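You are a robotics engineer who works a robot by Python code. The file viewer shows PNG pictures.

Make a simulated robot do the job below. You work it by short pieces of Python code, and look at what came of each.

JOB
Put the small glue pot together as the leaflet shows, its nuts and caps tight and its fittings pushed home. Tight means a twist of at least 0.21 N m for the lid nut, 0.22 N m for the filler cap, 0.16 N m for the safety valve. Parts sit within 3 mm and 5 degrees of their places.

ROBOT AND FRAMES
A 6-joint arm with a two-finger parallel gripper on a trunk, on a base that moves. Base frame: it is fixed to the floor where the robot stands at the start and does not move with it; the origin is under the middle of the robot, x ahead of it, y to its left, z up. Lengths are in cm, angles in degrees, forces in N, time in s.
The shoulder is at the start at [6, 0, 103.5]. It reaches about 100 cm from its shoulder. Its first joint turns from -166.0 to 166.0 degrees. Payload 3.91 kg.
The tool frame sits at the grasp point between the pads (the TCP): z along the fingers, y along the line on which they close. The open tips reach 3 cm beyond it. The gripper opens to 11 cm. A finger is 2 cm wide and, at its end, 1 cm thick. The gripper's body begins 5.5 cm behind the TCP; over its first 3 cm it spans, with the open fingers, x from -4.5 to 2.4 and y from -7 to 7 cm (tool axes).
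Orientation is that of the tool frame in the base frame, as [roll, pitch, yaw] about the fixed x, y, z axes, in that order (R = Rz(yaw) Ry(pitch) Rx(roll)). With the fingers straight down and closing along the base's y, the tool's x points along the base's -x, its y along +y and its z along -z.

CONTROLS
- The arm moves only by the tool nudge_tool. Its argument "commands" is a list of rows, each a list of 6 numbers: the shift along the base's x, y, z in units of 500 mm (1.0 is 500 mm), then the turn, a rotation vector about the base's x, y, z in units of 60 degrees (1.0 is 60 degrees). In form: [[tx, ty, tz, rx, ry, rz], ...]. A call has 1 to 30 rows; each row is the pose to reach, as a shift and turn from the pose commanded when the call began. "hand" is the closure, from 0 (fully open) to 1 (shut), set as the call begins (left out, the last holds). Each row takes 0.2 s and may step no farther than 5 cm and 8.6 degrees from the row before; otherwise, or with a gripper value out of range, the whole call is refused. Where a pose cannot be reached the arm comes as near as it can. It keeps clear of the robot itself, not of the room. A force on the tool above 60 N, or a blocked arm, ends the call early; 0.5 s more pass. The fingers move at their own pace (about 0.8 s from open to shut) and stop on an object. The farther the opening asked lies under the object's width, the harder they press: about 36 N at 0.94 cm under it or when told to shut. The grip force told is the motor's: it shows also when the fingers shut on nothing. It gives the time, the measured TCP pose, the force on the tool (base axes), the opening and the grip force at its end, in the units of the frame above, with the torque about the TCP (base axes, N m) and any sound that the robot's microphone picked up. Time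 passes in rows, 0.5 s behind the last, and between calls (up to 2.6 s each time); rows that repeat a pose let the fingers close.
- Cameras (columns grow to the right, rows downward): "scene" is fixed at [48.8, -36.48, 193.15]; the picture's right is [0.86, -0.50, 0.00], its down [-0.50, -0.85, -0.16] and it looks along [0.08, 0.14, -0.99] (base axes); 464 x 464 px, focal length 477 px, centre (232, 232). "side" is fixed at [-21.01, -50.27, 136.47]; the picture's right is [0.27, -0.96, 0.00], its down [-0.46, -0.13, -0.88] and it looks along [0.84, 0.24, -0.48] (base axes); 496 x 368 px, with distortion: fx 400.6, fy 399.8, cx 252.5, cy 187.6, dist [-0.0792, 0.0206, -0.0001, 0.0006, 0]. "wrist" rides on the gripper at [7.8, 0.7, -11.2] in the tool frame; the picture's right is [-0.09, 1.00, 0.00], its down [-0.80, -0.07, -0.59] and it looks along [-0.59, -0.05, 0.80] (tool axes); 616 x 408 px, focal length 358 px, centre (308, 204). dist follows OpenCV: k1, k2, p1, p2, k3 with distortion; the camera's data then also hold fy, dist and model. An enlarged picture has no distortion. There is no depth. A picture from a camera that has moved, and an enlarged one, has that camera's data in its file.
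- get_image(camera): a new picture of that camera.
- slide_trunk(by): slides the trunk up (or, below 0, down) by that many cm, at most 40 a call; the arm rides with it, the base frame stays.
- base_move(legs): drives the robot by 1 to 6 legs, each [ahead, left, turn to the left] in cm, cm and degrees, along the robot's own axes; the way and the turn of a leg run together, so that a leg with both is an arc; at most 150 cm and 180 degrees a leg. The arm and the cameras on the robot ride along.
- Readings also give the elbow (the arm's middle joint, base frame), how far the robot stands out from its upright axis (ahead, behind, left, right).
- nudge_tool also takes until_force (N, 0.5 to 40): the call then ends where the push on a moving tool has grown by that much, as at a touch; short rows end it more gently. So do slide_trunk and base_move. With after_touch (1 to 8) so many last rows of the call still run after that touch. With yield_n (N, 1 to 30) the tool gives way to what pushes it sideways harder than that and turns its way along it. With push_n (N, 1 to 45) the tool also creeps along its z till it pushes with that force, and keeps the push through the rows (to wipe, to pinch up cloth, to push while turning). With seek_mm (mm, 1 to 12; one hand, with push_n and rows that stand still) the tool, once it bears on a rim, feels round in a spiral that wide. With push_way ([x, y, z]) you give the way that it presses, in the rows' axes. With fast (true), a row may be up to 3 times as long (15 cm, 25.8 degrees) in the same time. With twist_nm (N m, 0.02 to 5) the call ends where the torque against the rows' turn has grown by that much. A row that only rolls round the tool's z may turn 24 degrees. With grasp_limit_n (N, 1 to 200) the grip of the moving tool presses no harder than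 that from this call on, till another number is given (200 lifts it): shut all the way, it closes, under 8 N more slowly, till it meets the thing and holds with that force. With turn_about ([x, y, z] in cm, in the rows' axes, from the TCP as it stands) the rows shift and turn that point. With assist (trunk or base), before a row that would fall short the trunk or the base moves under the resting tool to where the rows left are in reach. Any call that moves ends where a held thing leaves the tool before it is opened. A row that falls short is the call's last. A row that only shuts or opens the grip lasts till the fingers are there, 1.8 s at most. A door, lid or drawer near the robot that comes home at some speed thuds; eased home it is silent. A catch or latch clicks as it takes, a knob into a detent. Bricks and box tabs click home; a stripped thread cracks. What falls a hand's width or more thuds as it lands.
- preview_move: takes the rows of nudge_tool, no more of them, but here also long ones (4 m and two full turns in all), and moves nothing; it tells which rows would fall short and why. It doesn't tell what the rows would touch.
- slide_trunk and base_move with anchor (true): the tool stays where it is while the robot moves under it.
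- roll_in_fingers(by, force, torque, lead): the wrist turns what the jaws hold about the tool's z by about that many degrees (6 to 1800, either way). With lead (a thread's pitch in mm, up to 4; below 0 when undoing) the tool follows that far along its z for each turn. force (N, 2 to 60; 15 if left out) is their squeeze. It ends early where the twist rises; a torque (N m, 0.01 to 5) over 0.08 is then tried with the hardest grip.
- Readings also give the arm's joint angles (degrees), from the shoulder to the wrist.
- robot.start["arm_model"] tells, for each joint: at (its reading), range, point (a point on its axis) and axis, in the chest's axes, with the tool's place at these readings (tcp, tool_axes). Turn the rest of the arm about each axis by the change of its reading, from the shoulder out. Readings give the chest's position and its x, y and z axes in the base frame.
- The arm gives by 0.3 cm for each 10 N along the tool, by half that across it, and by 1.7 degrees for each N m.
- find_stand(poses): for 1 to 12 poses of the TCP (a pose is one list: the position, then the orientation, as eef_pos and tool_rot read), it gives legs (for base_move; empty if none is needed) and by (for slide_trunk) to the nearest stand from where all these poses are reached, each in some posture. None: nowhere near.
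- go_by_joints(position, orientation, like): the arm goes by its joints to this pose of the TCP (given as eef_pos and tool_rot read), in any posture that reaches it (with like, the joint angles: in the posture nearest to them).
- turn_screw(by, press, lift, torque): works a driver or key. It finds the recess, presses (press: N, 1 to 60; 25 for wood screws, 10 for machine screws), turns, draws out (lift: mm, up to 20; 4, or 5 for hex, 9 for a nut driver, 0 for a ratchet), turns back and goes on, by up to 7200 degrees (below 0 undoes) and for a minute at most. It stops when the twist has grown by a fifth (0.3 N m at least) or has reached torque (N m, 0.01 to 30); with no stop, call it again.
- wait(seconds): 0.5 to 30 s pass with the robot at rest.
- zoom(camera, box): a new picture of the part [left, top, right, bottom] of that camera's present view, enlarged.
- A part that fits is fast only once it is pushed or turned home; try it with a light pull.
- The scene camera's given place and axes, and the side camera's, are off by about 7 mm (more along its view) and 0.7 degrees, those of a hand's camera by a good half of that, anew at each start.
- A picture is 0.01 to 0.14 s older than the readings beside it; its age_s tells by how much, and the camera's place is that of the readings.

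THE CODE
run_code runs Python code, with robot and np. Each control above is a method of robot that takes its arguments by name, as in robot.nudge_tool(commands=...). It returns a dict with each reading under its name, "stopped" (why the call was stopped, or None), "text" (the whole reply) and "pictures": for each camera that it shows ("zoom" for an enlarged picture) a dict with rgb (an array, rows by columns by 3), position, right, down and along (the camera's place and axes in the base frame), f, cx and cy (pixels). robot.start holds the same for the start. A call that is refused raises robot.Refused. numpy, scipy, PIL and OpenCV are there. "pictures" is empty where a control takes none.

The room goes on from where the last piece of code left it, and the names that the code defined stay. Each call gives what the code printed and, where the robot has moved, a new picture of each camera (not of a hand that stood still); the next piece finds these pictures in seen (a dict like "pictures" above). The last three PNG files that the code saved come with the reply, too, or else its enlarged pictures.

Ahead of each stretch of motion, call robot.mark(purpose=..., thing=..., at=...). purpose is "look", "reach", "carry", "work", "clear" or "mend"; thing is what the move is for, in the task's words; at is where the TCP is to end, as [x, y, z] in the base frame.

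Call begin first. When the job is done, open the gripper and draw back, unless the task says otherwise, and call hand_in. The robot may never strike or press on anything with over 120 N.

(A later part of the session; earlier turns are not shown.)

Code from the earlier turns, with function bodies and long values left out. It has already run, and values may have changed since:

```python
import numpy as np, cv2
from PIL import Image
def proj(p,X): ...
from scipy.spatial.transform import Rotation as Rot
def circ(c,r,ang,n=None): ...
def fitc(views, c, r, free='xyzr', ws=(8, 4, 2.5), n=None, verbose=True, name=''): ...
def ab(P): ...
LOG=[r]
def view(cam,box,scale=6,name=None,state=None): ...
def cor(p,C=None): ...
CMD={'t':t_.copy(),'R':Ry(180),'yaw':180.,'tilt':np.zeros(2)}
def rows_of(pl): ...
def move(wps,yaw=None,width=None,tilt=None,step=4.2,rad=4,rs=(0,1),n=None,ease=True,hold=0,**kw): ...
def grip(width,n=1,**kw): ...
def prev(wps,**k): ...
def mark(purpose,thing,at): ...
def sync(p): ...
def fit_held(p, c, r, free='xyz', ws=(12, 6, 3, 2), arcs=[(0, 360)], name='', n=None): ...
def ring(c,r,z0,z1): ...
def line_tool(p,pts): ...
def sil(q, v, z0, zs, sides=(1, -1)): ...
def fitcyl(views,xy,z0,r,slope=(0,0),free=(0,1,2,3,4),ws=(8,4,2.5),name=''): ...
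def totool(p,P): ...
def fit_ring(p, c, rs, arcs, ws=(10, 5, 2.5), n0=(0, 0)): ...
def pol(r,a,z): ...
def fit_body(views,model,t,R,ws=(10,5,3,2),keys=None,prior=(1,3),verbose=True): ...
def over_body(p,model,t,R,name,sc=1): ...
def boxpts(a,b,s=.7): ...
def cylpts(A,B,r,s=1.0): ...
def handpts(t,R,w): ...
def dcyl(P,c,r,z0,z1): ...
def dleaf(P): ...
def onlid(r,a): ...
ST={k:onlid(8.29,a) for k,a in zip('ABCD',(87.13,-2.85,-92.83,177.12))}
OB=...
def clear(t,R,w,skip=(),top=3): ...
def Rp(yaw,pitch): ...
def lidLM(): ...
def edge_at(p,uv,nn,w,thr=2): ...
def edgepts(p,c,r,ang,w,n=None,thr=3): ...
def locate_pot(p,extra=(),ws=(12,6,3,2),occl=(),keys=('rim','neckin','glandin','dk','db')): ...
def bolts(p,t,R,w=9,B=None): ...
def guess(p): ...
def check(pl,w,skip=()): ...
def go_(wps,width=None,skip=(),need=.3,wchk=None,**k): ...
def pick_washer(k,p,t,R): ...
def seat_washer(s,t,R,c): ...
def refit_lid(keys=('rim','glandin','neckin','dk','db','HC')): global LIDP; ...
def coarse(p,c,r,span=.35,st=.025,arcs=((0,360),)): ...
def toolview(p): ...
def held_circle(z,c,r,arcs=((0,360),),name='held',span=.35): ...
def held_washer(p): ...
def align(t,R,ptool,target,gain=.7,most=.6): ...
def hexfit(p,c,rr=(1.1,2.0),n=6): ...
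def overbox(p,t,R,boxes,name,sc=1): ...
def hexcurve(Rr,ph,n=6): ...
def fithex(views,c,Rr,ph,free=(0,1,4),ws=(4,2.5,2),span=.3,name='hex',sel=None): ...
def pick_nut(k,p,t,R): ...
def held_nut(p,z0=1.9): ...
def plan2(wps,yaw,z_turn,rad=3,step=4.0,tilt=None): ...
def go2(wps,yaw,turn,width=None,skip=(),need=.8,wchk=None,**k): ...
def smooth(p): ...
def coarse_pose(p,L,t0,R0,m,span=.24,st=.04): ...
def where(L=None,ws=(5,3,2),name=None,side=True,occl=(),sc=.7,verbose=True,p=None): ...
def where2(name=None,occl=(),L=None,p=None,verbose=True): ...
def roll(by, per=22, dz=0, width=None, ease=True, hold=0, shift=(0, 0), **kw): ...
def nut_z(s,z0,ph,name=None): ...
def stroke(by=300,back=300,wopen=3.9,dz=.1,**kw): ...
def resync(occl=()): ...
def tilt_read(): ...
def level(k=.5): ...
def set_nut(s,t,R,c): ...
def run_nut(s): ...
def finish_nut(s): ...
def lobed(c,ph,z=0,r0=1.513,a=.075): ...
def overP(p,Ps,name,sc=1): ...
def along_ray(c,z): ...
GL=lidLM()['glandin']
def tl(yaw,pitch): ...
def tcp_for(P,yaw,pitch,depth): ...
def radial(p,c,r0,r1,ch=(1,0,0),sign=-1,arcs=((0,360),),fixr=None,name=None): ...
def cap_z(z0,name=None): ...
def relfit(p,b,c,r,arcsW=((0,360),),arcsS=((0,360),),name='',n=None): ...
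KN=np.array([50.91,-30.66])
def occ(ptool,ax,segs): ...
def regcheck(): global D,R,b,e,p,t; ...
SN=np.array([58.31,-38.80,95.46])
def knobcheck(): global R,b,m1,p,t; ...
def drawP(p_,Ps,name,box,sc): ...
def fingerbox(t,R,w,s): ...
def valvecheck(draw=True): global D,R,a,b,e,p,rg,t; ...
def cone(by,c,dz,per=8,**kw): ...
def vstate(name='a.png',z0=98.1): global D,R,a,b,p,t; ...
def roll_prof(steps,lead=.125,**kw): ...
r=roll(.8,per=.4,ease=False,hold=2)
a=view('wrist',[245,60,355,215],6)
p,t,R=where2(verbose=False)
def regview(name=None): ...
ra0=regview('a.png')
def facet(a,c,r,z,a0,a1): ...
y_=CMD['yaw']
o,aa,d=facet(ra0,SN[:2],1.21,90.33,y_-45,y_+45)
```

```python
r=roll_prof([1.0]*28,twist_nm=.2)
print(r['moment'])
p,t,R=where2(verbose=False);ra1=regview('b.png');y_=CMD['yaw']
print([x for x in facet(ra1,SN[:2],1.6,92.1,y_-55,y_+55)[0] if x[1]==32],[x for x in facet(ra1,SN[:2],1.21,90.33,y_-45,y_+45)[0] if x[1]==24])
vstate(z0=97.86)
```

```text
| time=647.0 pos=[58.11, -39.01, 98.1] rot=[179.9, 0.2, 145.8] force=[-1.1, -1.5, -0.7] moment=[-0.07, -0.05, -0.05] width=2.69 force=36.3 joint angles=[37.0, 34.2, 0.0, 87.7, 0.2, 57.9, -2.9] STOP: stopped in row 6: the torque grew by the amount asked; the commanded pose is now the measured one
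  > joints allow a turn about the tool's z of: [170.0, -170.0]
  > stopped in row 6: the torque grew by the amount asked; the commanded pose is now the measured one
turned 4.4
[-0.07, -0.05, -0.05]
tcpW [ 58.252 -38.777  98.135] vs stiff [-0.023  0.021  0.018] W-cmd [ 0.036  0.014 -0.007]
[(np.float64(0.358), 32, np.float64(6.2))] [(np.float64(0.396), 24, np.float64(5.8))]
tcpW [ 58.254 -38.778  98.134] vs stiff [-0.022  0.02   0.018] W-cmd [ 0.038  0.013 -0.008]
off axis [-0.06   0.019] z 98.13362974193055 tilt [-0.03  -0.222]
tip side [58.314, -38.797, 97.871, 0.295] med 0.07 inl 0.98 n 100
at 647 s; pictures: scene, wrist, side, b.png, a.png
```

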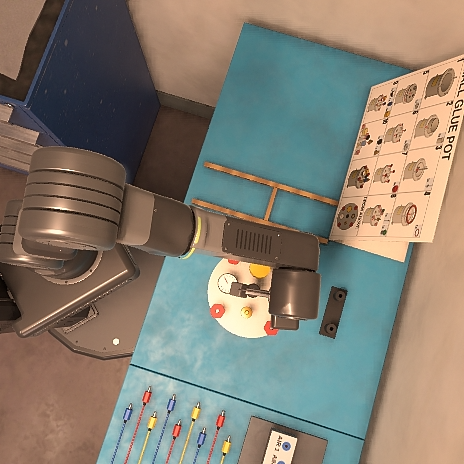

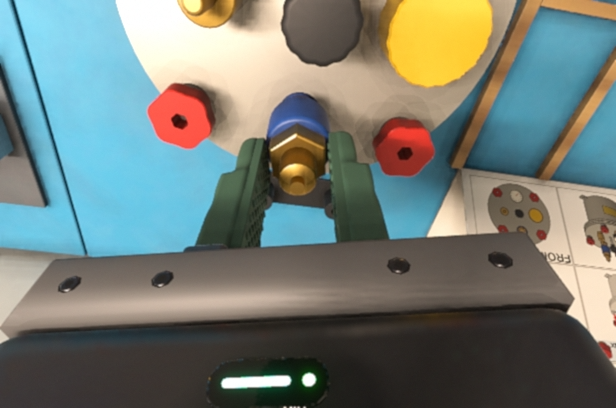

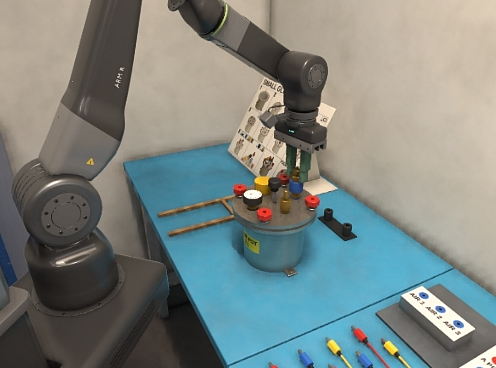

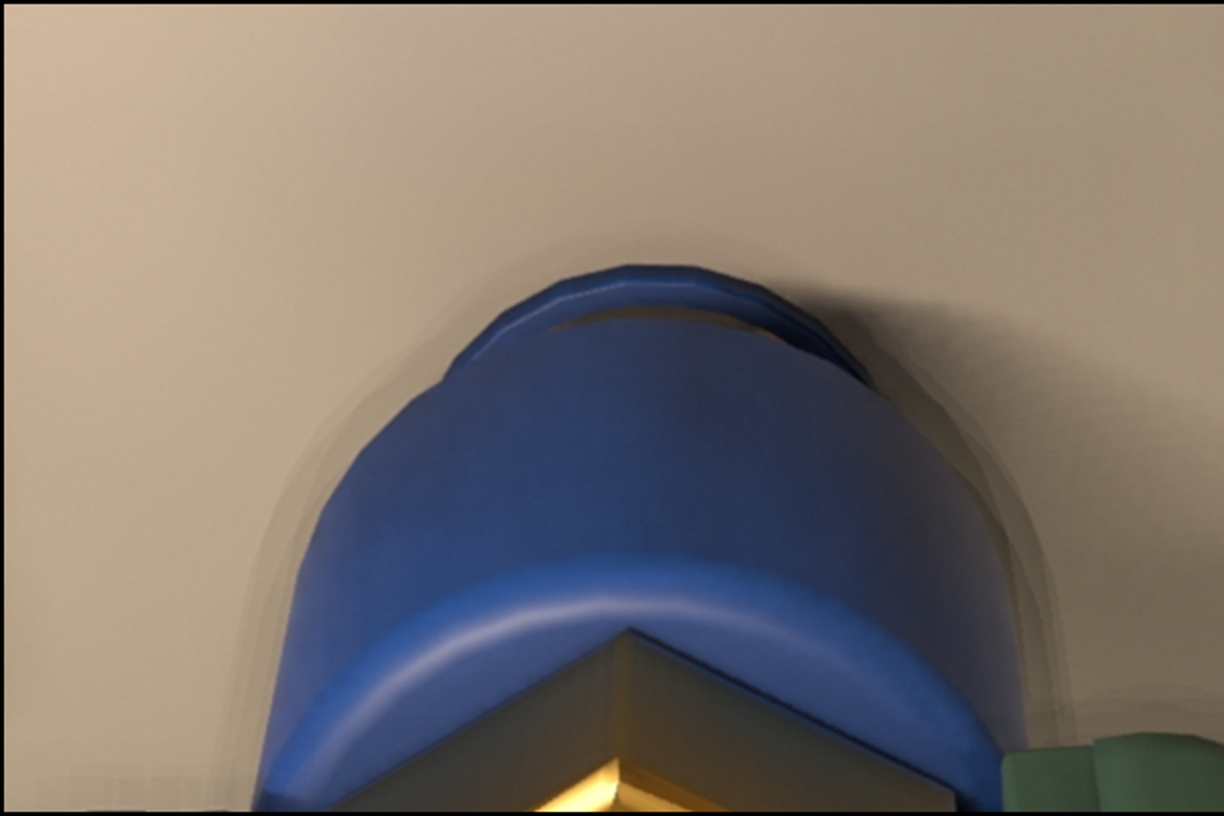

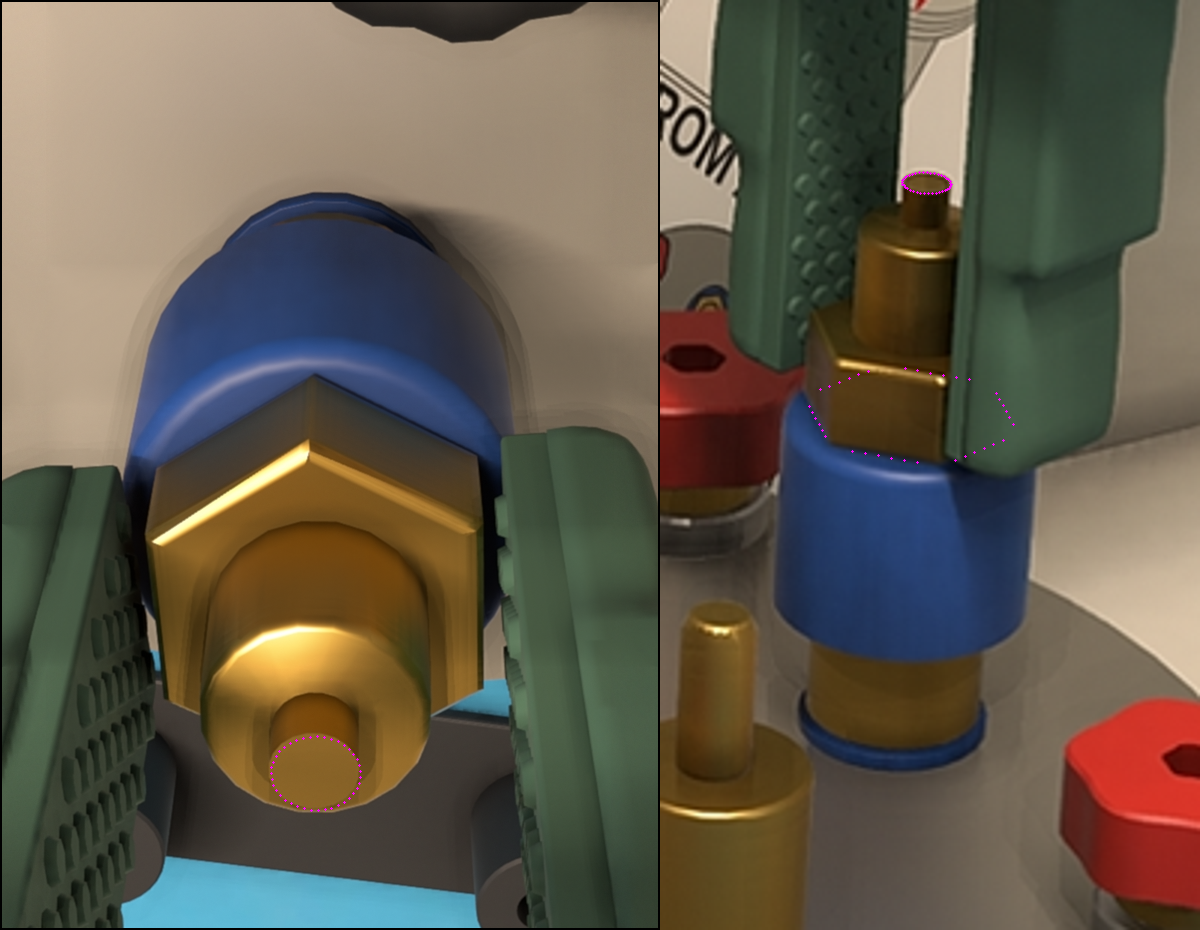

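```python
def step_twist(d):
    r=robot.nudge_tool(commands=[[0,0,0,0,0,-d/60]]);LOG.append(r)
    CMD['yaw']-=d;CMD['R']=Rot.from_euler('z',-d,degrees=True).as_matrix()@CMD['R']
    print(r['time'],'yaw',r['tool_rot'][2],'J7',r['joint angles'][6],'M',r['moment'],'F',r['ft_force'],[x for x in r['text'].split('\n') if 'heard' in x]);return r
for i in range(6):
    r=step_twist(.22)
    if r['moment'][2]>=.2: break
p,t,R=where2(verbose=False);ra2=regview('b.png');y_=CMD['yaw']
print([x for x in facet(ra2,SN[:2],1.6,92.1,y_-55,y_+55)[0] if x[1]==32],[x for x in facet(ra2,SN[:2],1.21,90.33,y_-45,y_+45)[0] if x[1]==24])
```

```text
647.2 yaw 145.8 J7 -2.9 M [-0.03, -0.01, -0.01] F [-1.7, -1.4, -1.2] []
647.5 yaw 145.8 J7 -2.9 M [-0.02, 0.0, -0.04] F [-2.1, -0.4, 1.0] []
648.0 yaw 145.5 J7 -2.8 M [-0.01, -0.04, 0.03] F [-0.1, 0.2, 0.0] []
648.2 yaw 145.5 J7 -2.7 M [0.01, 0.0, 0.07] F [-0.1, 1.9, -0.5] []
648.7 yaw 145.1 J7 -2.4 M [-0.01, 0.0, 0.08] F [-0.9, -0.2, 0.8] []
648.9 yaw 145.1 J7 -2.2 M [-0.04, -0.01, 0.07] F [-0.7, -0.2, -0.5] []
tcpW [ 58.247 -38.808  98.129] vs stiff [-0.007  0.007  0.004] W-cmd [-0.007 -0.03  -0.005]
[(np.float64(0.457), 32, np.float64(5.6))] [(np.float64(0.409), 24, np.float64(6.2))]
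at 649 s; pictures: scene, wrist, side, b.png
```

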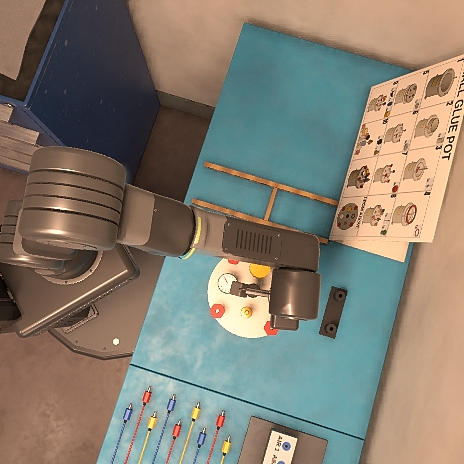

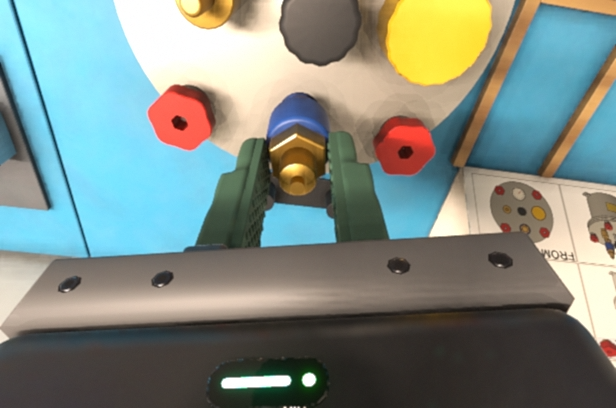

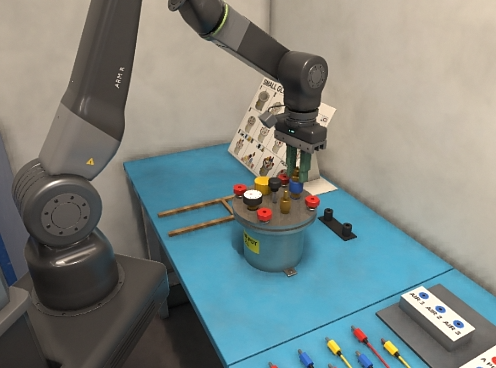

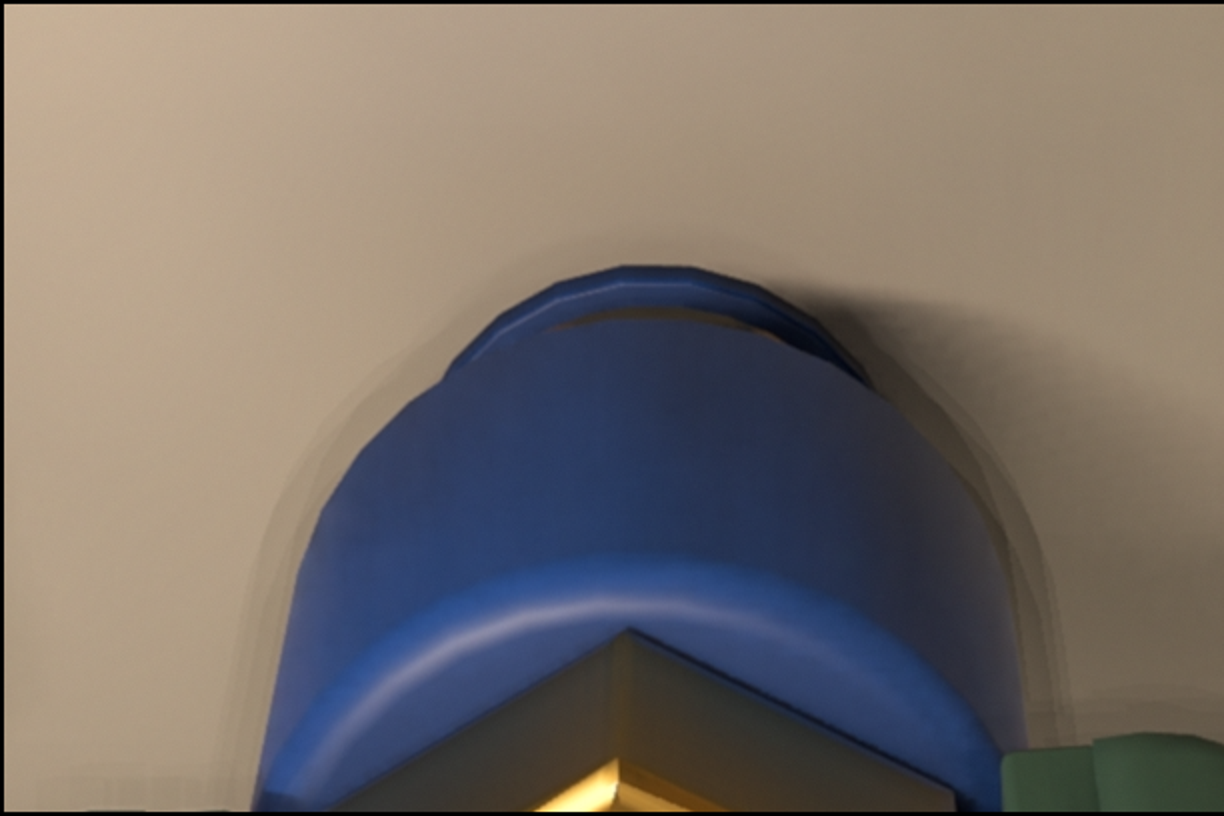

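```python
def phases(name=None):
    global p,t,R
    p,t,R=where2(verbose=False);ra=regview(name);y_=CMD['yaw']
    f=lambda c,r_,z,h,n:(lambda aa,d:np.degrees(-np.angle((d*np.exp(-1j*n*np.radians(aa))).mean()))/n%(360/n))(*facet(ra,c,r_,z,y_-h,y_+h)[1:])
    pr,pd=f(SN[:2],1.6,92.1,55,32),f(SN[:2],1.21,90.33,45,24);yw=np.degrees(np.arctan2(R[1,0],R[0,0]))
    print('hand yaw %.2f reg phase %.2f disc phase %.2f  (reg-hand) mod 11.25 = %.2f'%(yw,pr,pd,(pr-yw)%11.25));return pr,pd,yw
ms=[]
for i in range(2):
    r=robot.wait(seconds=.5);LOG.append(r);ms.append(r['moment'][2])
print('rest',ms);ph0=phases()
r=roll_prof([3.0]*14,twist_nm=float(.28-np.mean(ms)))
print(r['moment']);ph1=phases('b.png')
vstate(z0=97.86)
```

```text
rest [0.07, 0.06]
tcpW [ 58.24  -38.812  98.127] vs stiff [-0.006  0.006  0.002] W-cmd [-0.014 -0.033 -0.006]
hand yaw 145.00 reg phase 5.86 disc phase 6.43  (reg-hand) mod 11.25 = 7.11
| time=650.9 pos=[58.1, -39.01, 98.1] rot=[179.9, 0.0, 141.3] force=[-1.3, -0.7, 0.6] moment=[0.0, 0.05, -0.04] width=2.69 force=36.1 joint angles=[37.0, 34.3, 0.0, 87.6, 0.2, 58.0, 1.6] STOP: stopped in row 3: the torque grew by the amount asked; the commanded pose is now the measured one
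  > joints allow a turn about the tool's z of: [170.0, -170.0]
  > stopped in row 3: the torque grew by the amount asked; the commanded pose is now the measured one
turned 3.8000000000000003
[0.0, 0.05, -0.04]
tcpW [ 58.265 -38.778  98.127] vs stiff [-0.017  0.02   0.019] W-cmd [ 0.011  0.    -0.005]
hand yaw 141.30 reg phase 2.71 disc phase 5.41  (reg-hand) mod 11.25 = 7.67
tcpW [ 58.266 -38.778  98.127] vs stiff [-0.017  0.019  0.018] W-cmd [ 0.012  0.    -0.006]
off axis [-0.048  0.019] z 98.12661867409763 tilt [ 0.078 -0.063]
tip side [58.314, -38.797, 97.869, 0.295] med 0.06 inl 0.96 n 113
at 651 s; pictures: scene, wrist, side, b.png, a.png
```

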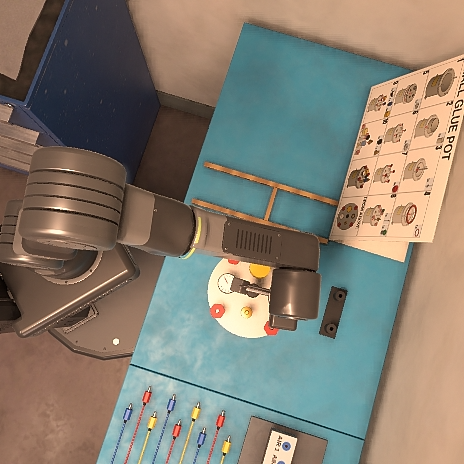

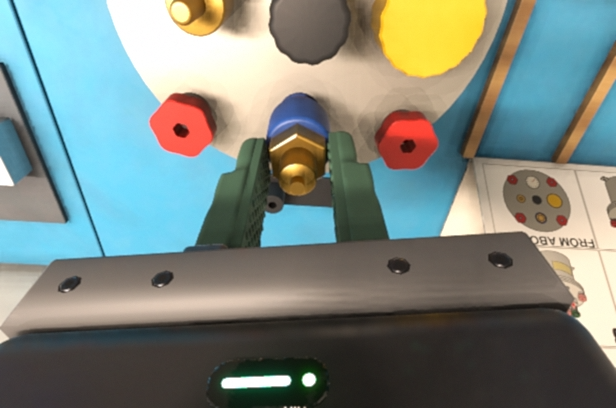

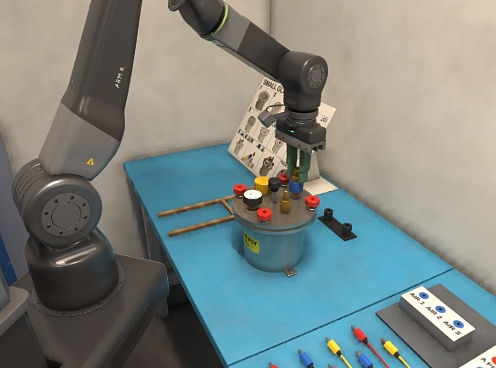

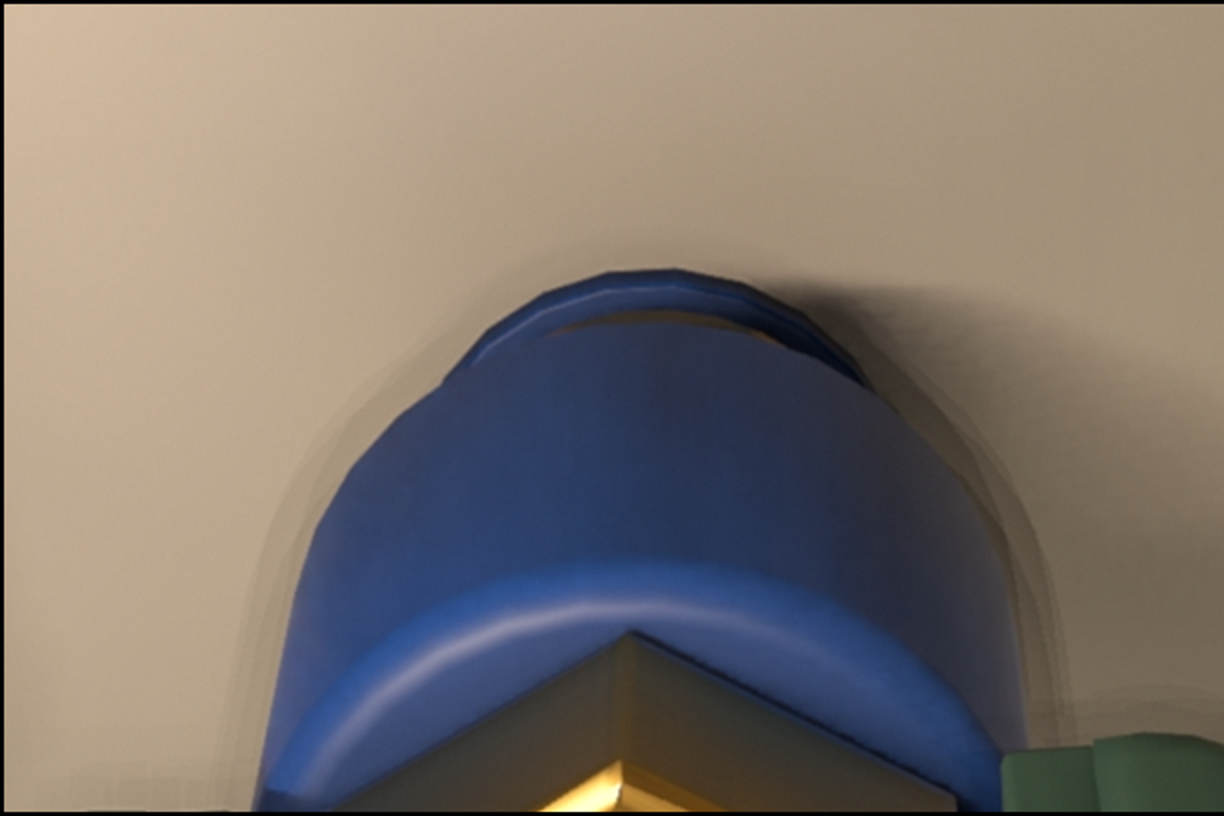

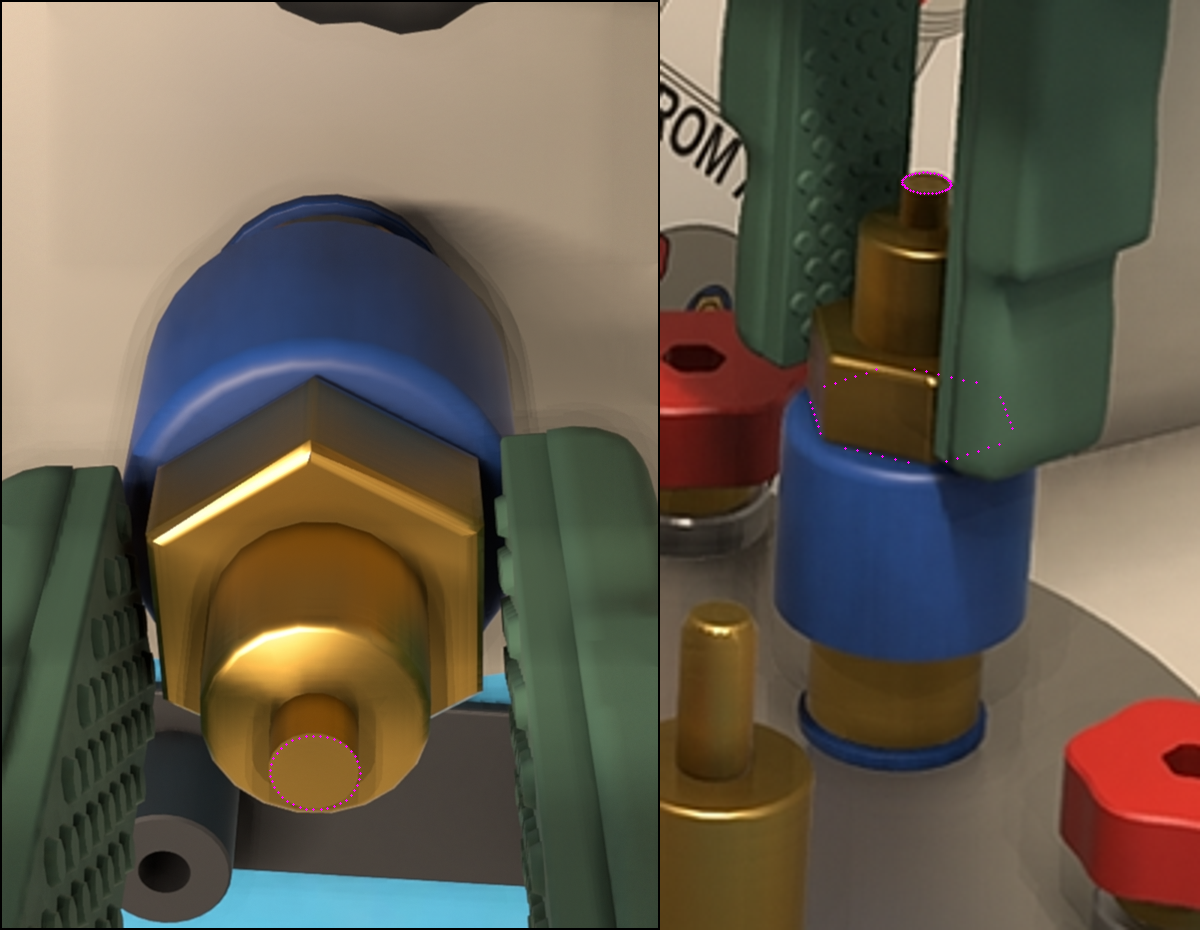

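```python
ra3=regview()
import matplotlib
```

```text
Traceback (most recent call last):
  File "code161", line 2, in <module>
    import matplotlib
ModuleNotFoundError: No module named 'matplotlib'
at 651 s; pictures: 2797_zoom.png
```

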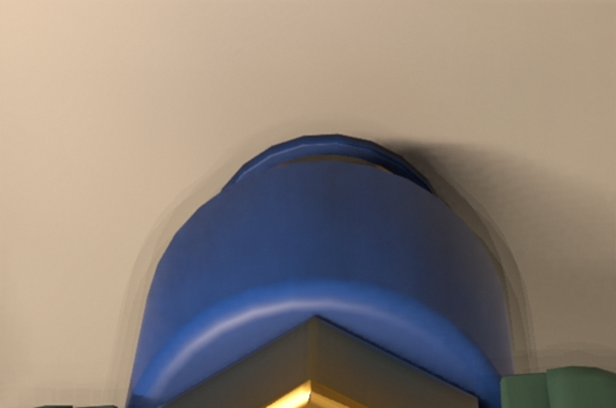

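```python
ra3=regview()
img=np.full((800,1200,3),255,np.uint8)
for k,(ra,yw) in enumerate([(ra0,150.1),(ra1,145.8),(ra2,145.1),(ra3,141.3)]):
    out=[]
    for j,(r_,z_,lo,hi) in enumerate([(1.6,92.1,28,80),(1.21,90.33,-40,40)]):
        q=cor(ra);ang=np.radians(np.arange(yw+lo,yw+hi,.25));e_,nn,aa=edgepts(ra,np.r_[SN[:2],z_],r_,ang,4)
        d=((e_-proj(q,circ(np.r_[SN[:2],z_],r_,aa)))*nn).sum(1);d-=np.polyval(np.polyfit(aa-aa.mean(),d,2),aa-aa.mean());rel=np.degrees(aa)-yw
        n=(32,24)[j];c_=(d*np.exp(-1j*n*np.radians(rel))).mean()*2;out.append((round(abs(c_),2),round(np.degrees(-np.angle(c_))/n%(360/n),2)))
        for x_,y_ in zip(rel,d): cv2.circle(img,(int(600*j+(x_-lo)/(hi-lo)*580+10),int(100+200*k-60*y_)),1,(200*j,0,200-200*j),-1)
    print(yw,out)
Image.fromarray(img).save('a.png')
Image.fromarray(np.hstack([ra['rgb'][150:400,120:260] for ra in (ra0,ra1,ra2,ra3)])).resize((1400,625),Image.BICUBIC).save('b.png')
```

```text
150.1 [(np.float64(0.26), np.float64(5.52)), (np.float64(0.41), np.float64(5.71))]
145.8 [(np.float64(0.23), np.float64(5.42)), (np.float64(0.41), np.float64(9.86))]
145.1 [(np.float64(0.02), np.float64(4.09)), (np.float64(0.4), np.float64(10.9))]
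141.3 [(np.float64(0.24), np.float64(8.57)), (np.float64(0.4), np.float64(14.06))]
at 651 s; pictures: a.png, b.png
```

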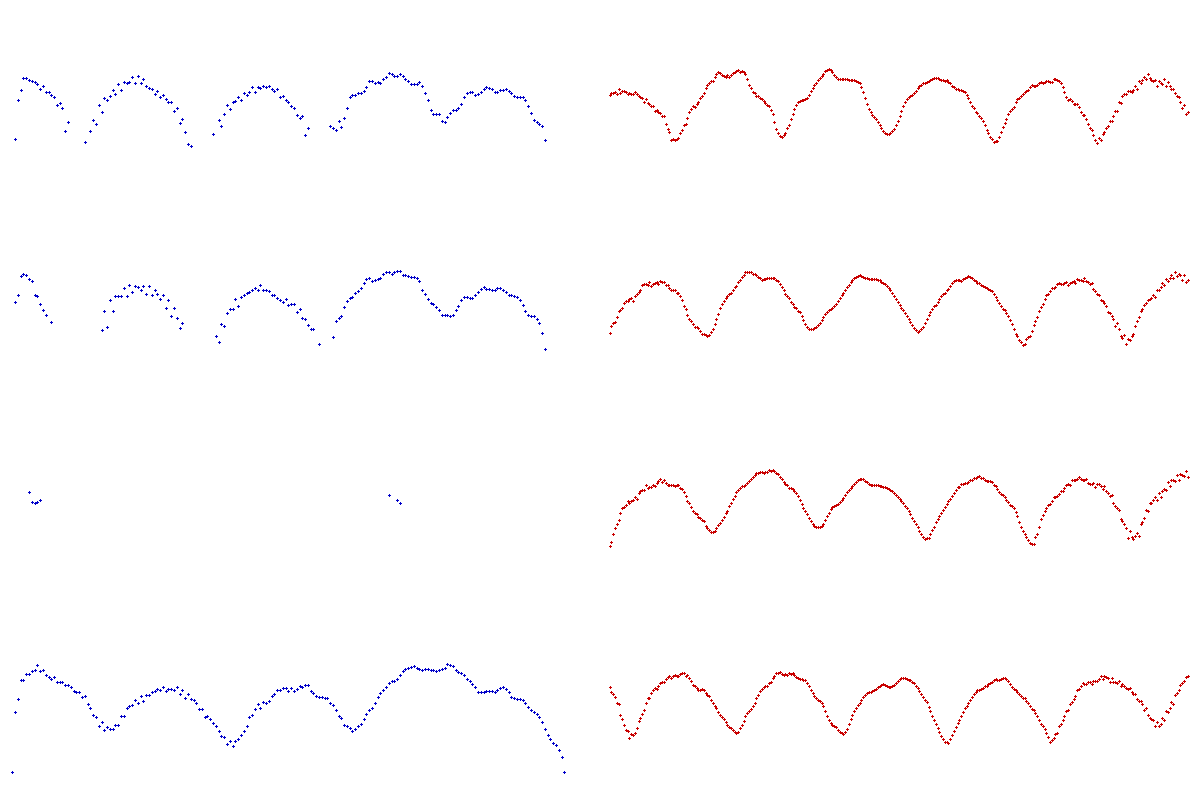

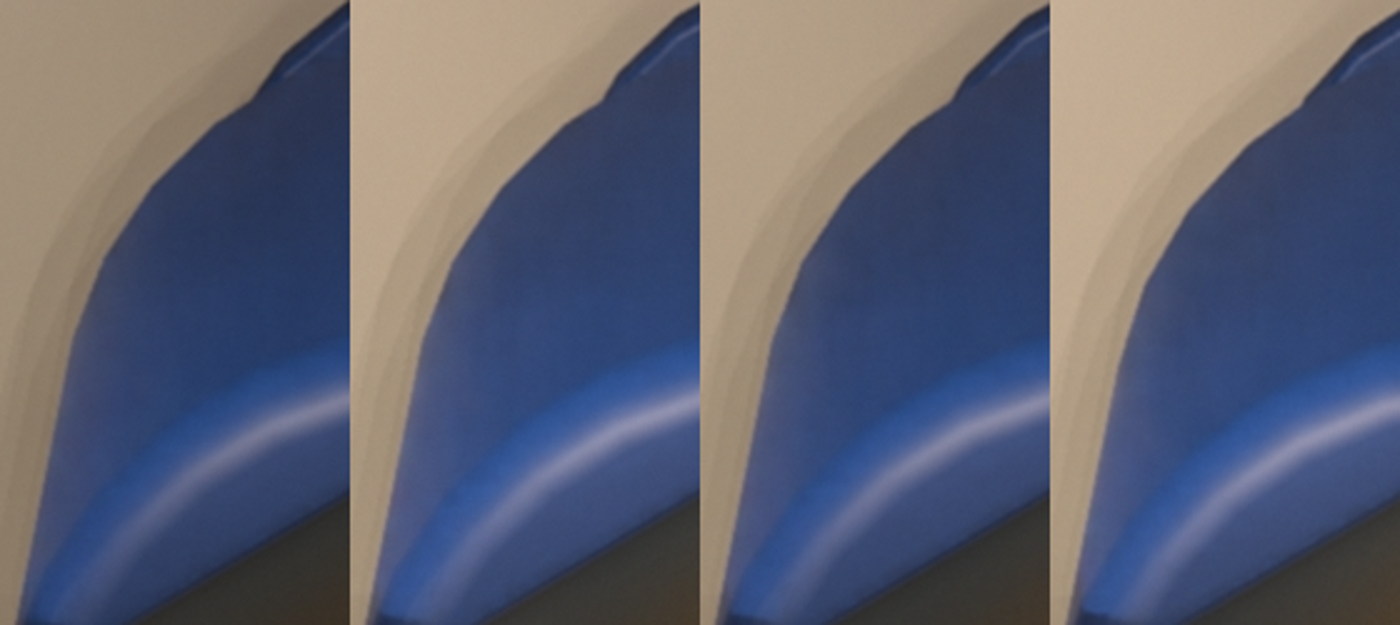

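```python
t0_=CMD['t'].copy()
r=move([t0_+[0,0,.17]],n=2,ease=False,hold=2)
vstate(z0=97.87);CMD['t']=t0_+[0,0,.17]
```

```text
| time=651.8 pos=[58.1, -39.01, 98.1] rot=[179.8, 0.0, 141.5] force=[-0.9, -1.9, -5.8] moment=[-0.1, 0.0, -0.01] width=2.69 force=35.8 joint angles=[36.9, 34.2, 0.0, 87.7, 0.2, 58.0, 1.6]  
  > mean force: [-1.84, -2.02, -5.61]
  > joints allow a turn about the tool's z of: [170.0, -170.0]
tcpW [ 58.254 -38.786  98.13 ] vs stiff [-0.007  0.008  0.007] W-cmd [-0.012 -0.008 -0.166]
off axis [-0.06   0.011] z 98.13036778557435 tilt [ 0.157 -0.125]
tip side [58.314, -38.797, 97.87, 0.295] med 0.07 inl 0.94 n 110
at 652 s; pictures: scene, wrist, side, a.png
```

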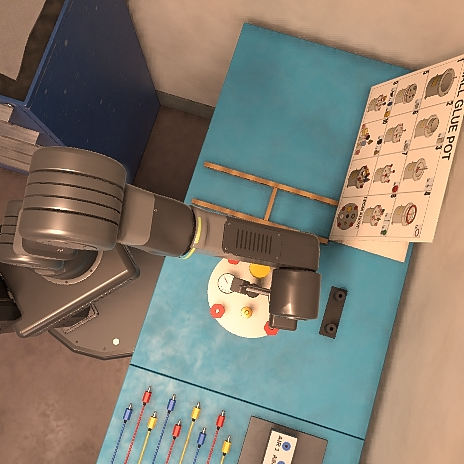

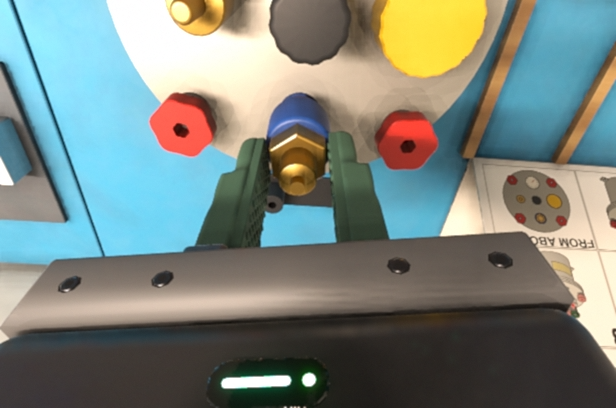

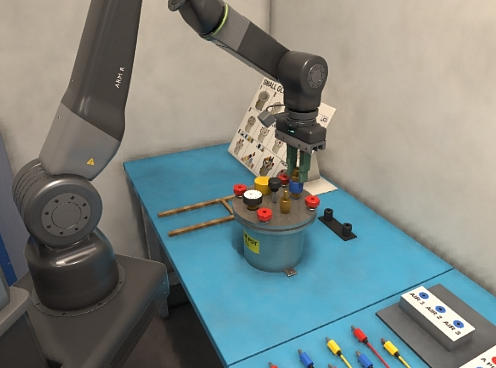

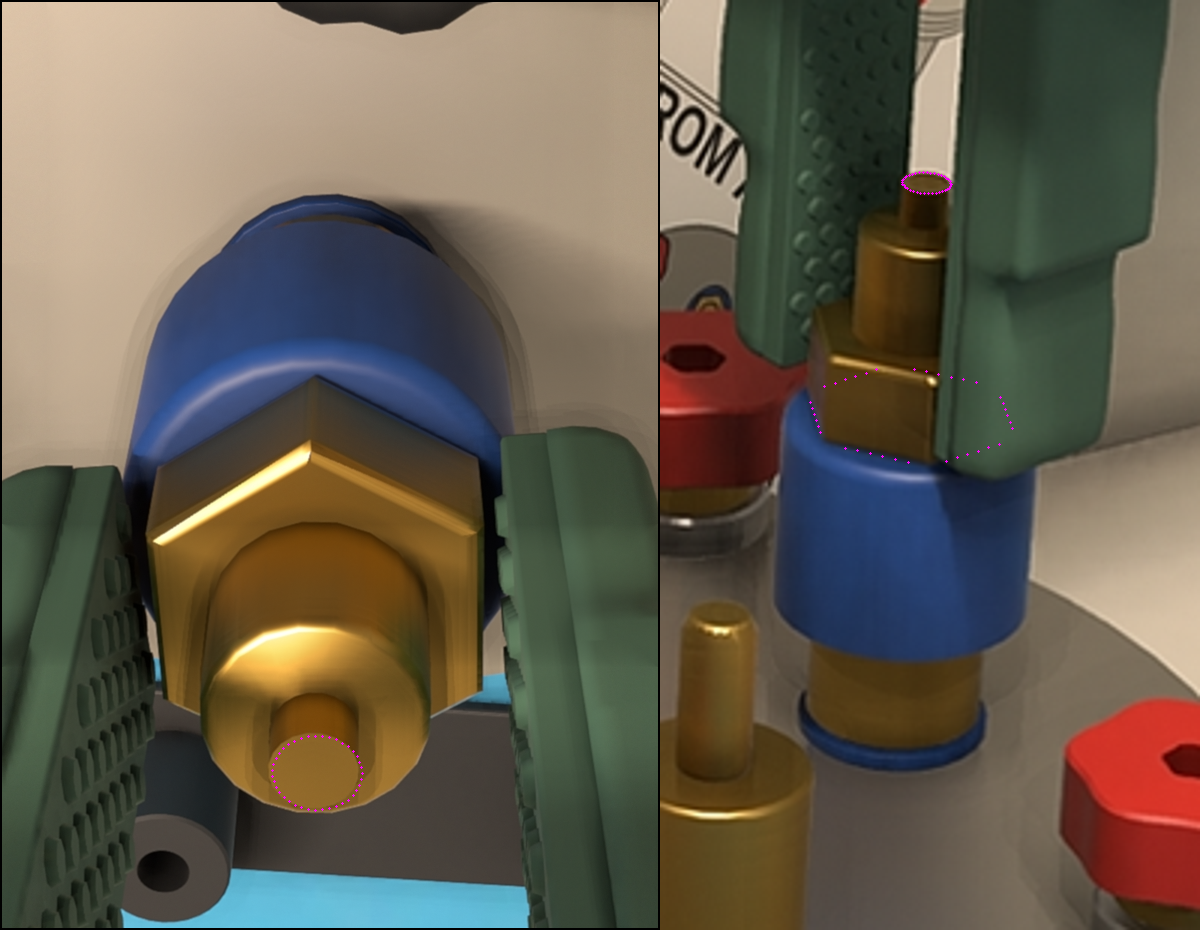

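```python
OB['valve']=(SN[:2],1.4,94.6,97.9)
end=np.array([45.,-22.,112.])
mark('clear','safety valve',end)
grip(3.9)
t0_=CMD['t'].copy()
r=move([t0_+[0,0,5.5]],n=3,ease=False,tilt=(0,0))
pl=plan2([t0_+[-1,1,10],end],CMD['yaw'],(0,1),rad=3);check(pl,11)
print(robot.preview_move(commands=rows_of(pl))['text'][:100])
r=go2([t0_+[-1,1,10],end],CMD['yaw'],(0,1),width=11,need=2,rad=3)
b=view('side',[222,150,332,290],6);Image.fromarray(b['rgb']).save('a.png')
s=view('scene',[198,238,308,348],6);Image.fromarray(s['rgb']).resize((990,990),Image.BICUBIC).save('b.png')
```

```text
| time=653.5 pos=[58.16, -39.0, 98.09] rot=[179.8, 0.0, 141.5] force=[0.8, -0.1, -0.2] moment=[0.02, 0.01, -0.01] width=3.89 force=0.1 joint angles=[36.9, 34.3, 0.0, 87.6, 0.2, 58.1, 1.6]  
  > mean force: [-1.09, -0.45, -0.37]
  > joints allow a turn about the tool's z of: [170.0, -170.0]
| time=654.6 pos=[58.23, -38.85, 103.59] rot=[179.8, -0.1, 141.5] force=[-0.1, -0.2, -1.1] moment=[-0.03, 0.02, -0.03] width=3.89 force=0.0 joint angles=[37.0, 29.8, 0.0, 83.9, 0.2, 66.3, 1.6]  
  > joints allow a turn about the tool's z of: [170.0, -170.0]
clearance [((5.5, 'finger', 'valve'), 0), ((7.3, 'finger', 'valve'), 1), ((9.1, 'finger', 'valve'), 2)] rows 9
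every row is in reach
clearance [((5.5, 'finger', 'valve'), 0), ((7.3, 'finger', 'valve'), 1), ((9.1, 'finger', 'valve'), 2)] rows 9
| time=657.4 pos=[44.88, -22.11, 111.92] rot=[179.7, 0.2, 141.3] force=[0.1, 0.1, 0.8] moment=[0.02, -0.02, -0.02] width=10.98 force=0.1 joint angles=[25.5, -2.8, 0.0, 107.2, 0.2, 75.2, 13.1]  
  > joints allow a turn about the tool's z of: [160.0, -180.0]
at 657 s; pictures: scene, wrist, side, a.png, b.png
```

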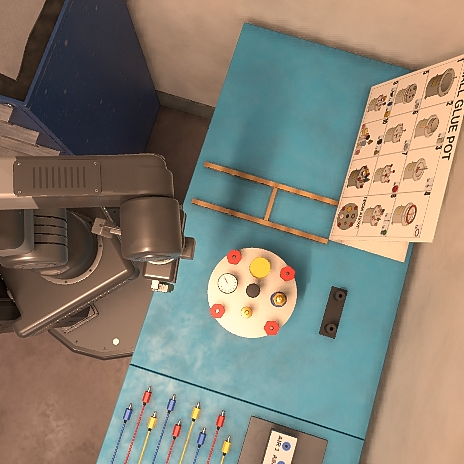

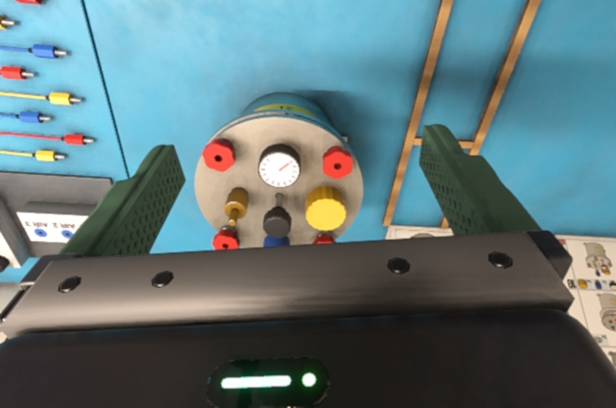

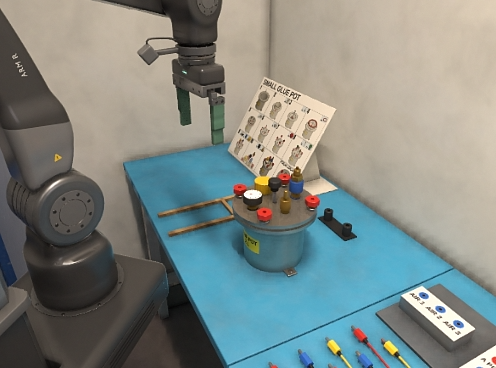

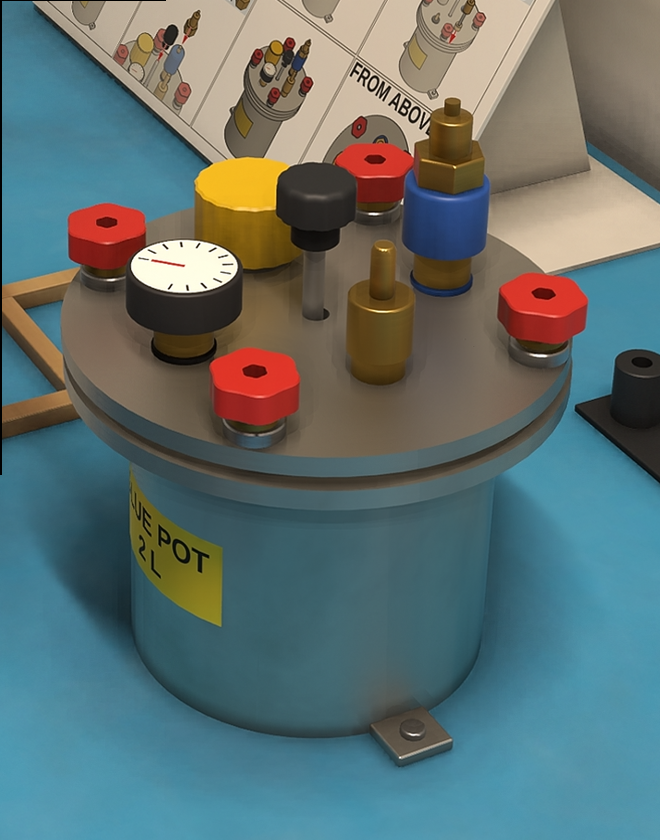

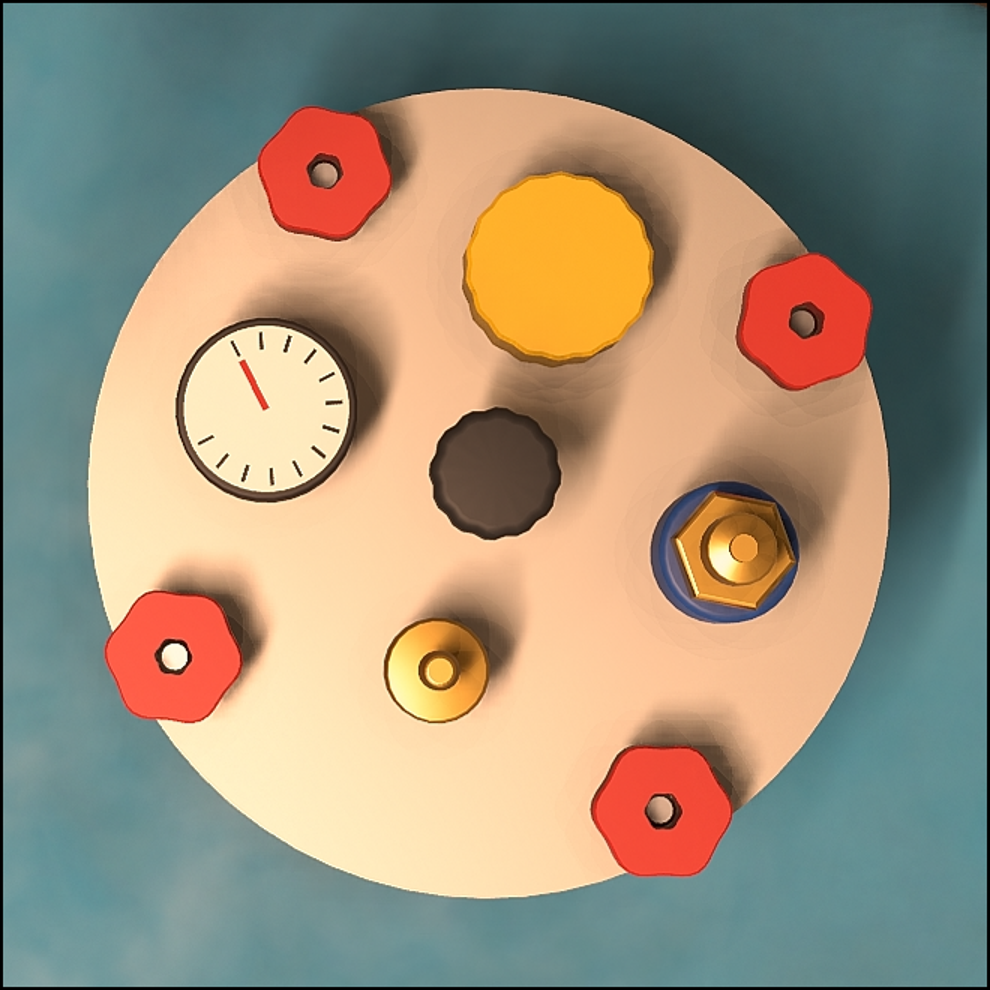

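```python
for k in 'ABCD':
    c,r_,amp,ph=hexfit(s,np.r_[ST[k],92.75]);print(k,np.round(c[:2]-ST[k],2),'phase %.1f'%ph);nut_z(k,92.75,ph)
b=view('side',[228,150,330,235],6)
fitc([b,s],np.r_[KN,93.7],1.905,'xyz',(3,2),name='gauge dial')
fitc([b,s],np.r_[SN[:2],97.87],.295,'xyz',(3,2),name='valve tip')
fitc([(b,115,265)],np.r_[54.55,-34.74,93.41],.884,'yz',(3,2),name='knob mouth')
fitc([s],np.r_[GL[:2],93.5],1.2,'xy',(3,2),name='dip head')
fitc([(b,-60,60)],np.r_[GL[:2],95.5],.36,'z',(4,2),name='dip tip')
s0=robot.start['pictures'];n1=robot.get_image(camera='scene')['pictures']['scene']['rgb'];n2=robot.get_image(camera='side')['pictures']['side']['rgb']
Image.fromarray(np.hstack([s0['scene']['rgb'],n1])).resize((1392,696)).save('a.png');Image.fromarray(np.hstack([s0['side']['rgb'],n2])).resize((1488,552)).save('b.png')
print(sorted({x for l in LOG for x in l['text'].split('\n') if 'heard' in x}))
```

```text
A [-0.02 -0.01] phase 18.1
nut top z 92.74 (score 92)
B [-0.02 -0.  ] phase 48.2
nut top z 92.76 (score 88)
C [-0.02  0.01] phase 29.4
nut top z 92.76 (score 105)
D [-0.01 -0.  ] phase 23.6
nut top z 92.75 (score 107)
gauge dial [50.929, -30.667, 93.694, 1.905] med 0.15 inl 1.00 n 240
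valve tip [58.275, -38.811, 97.889, 0.295] med 0.19 inl 0.81 n 231
knob mouth [54.55, -34.627, 93.443, 0.884] med 0.25 inl 1.00 n 50
dip head [51.342, -37.736, 93.5, 1.2] med 0.60 inl 0.74 n 73
dip tip [51.28, -37.749, 95.466, 0.36] med 0.20 inl 1.00 n 40
['heard: snap']
at 657 s; pictures: a.png, b.png
```

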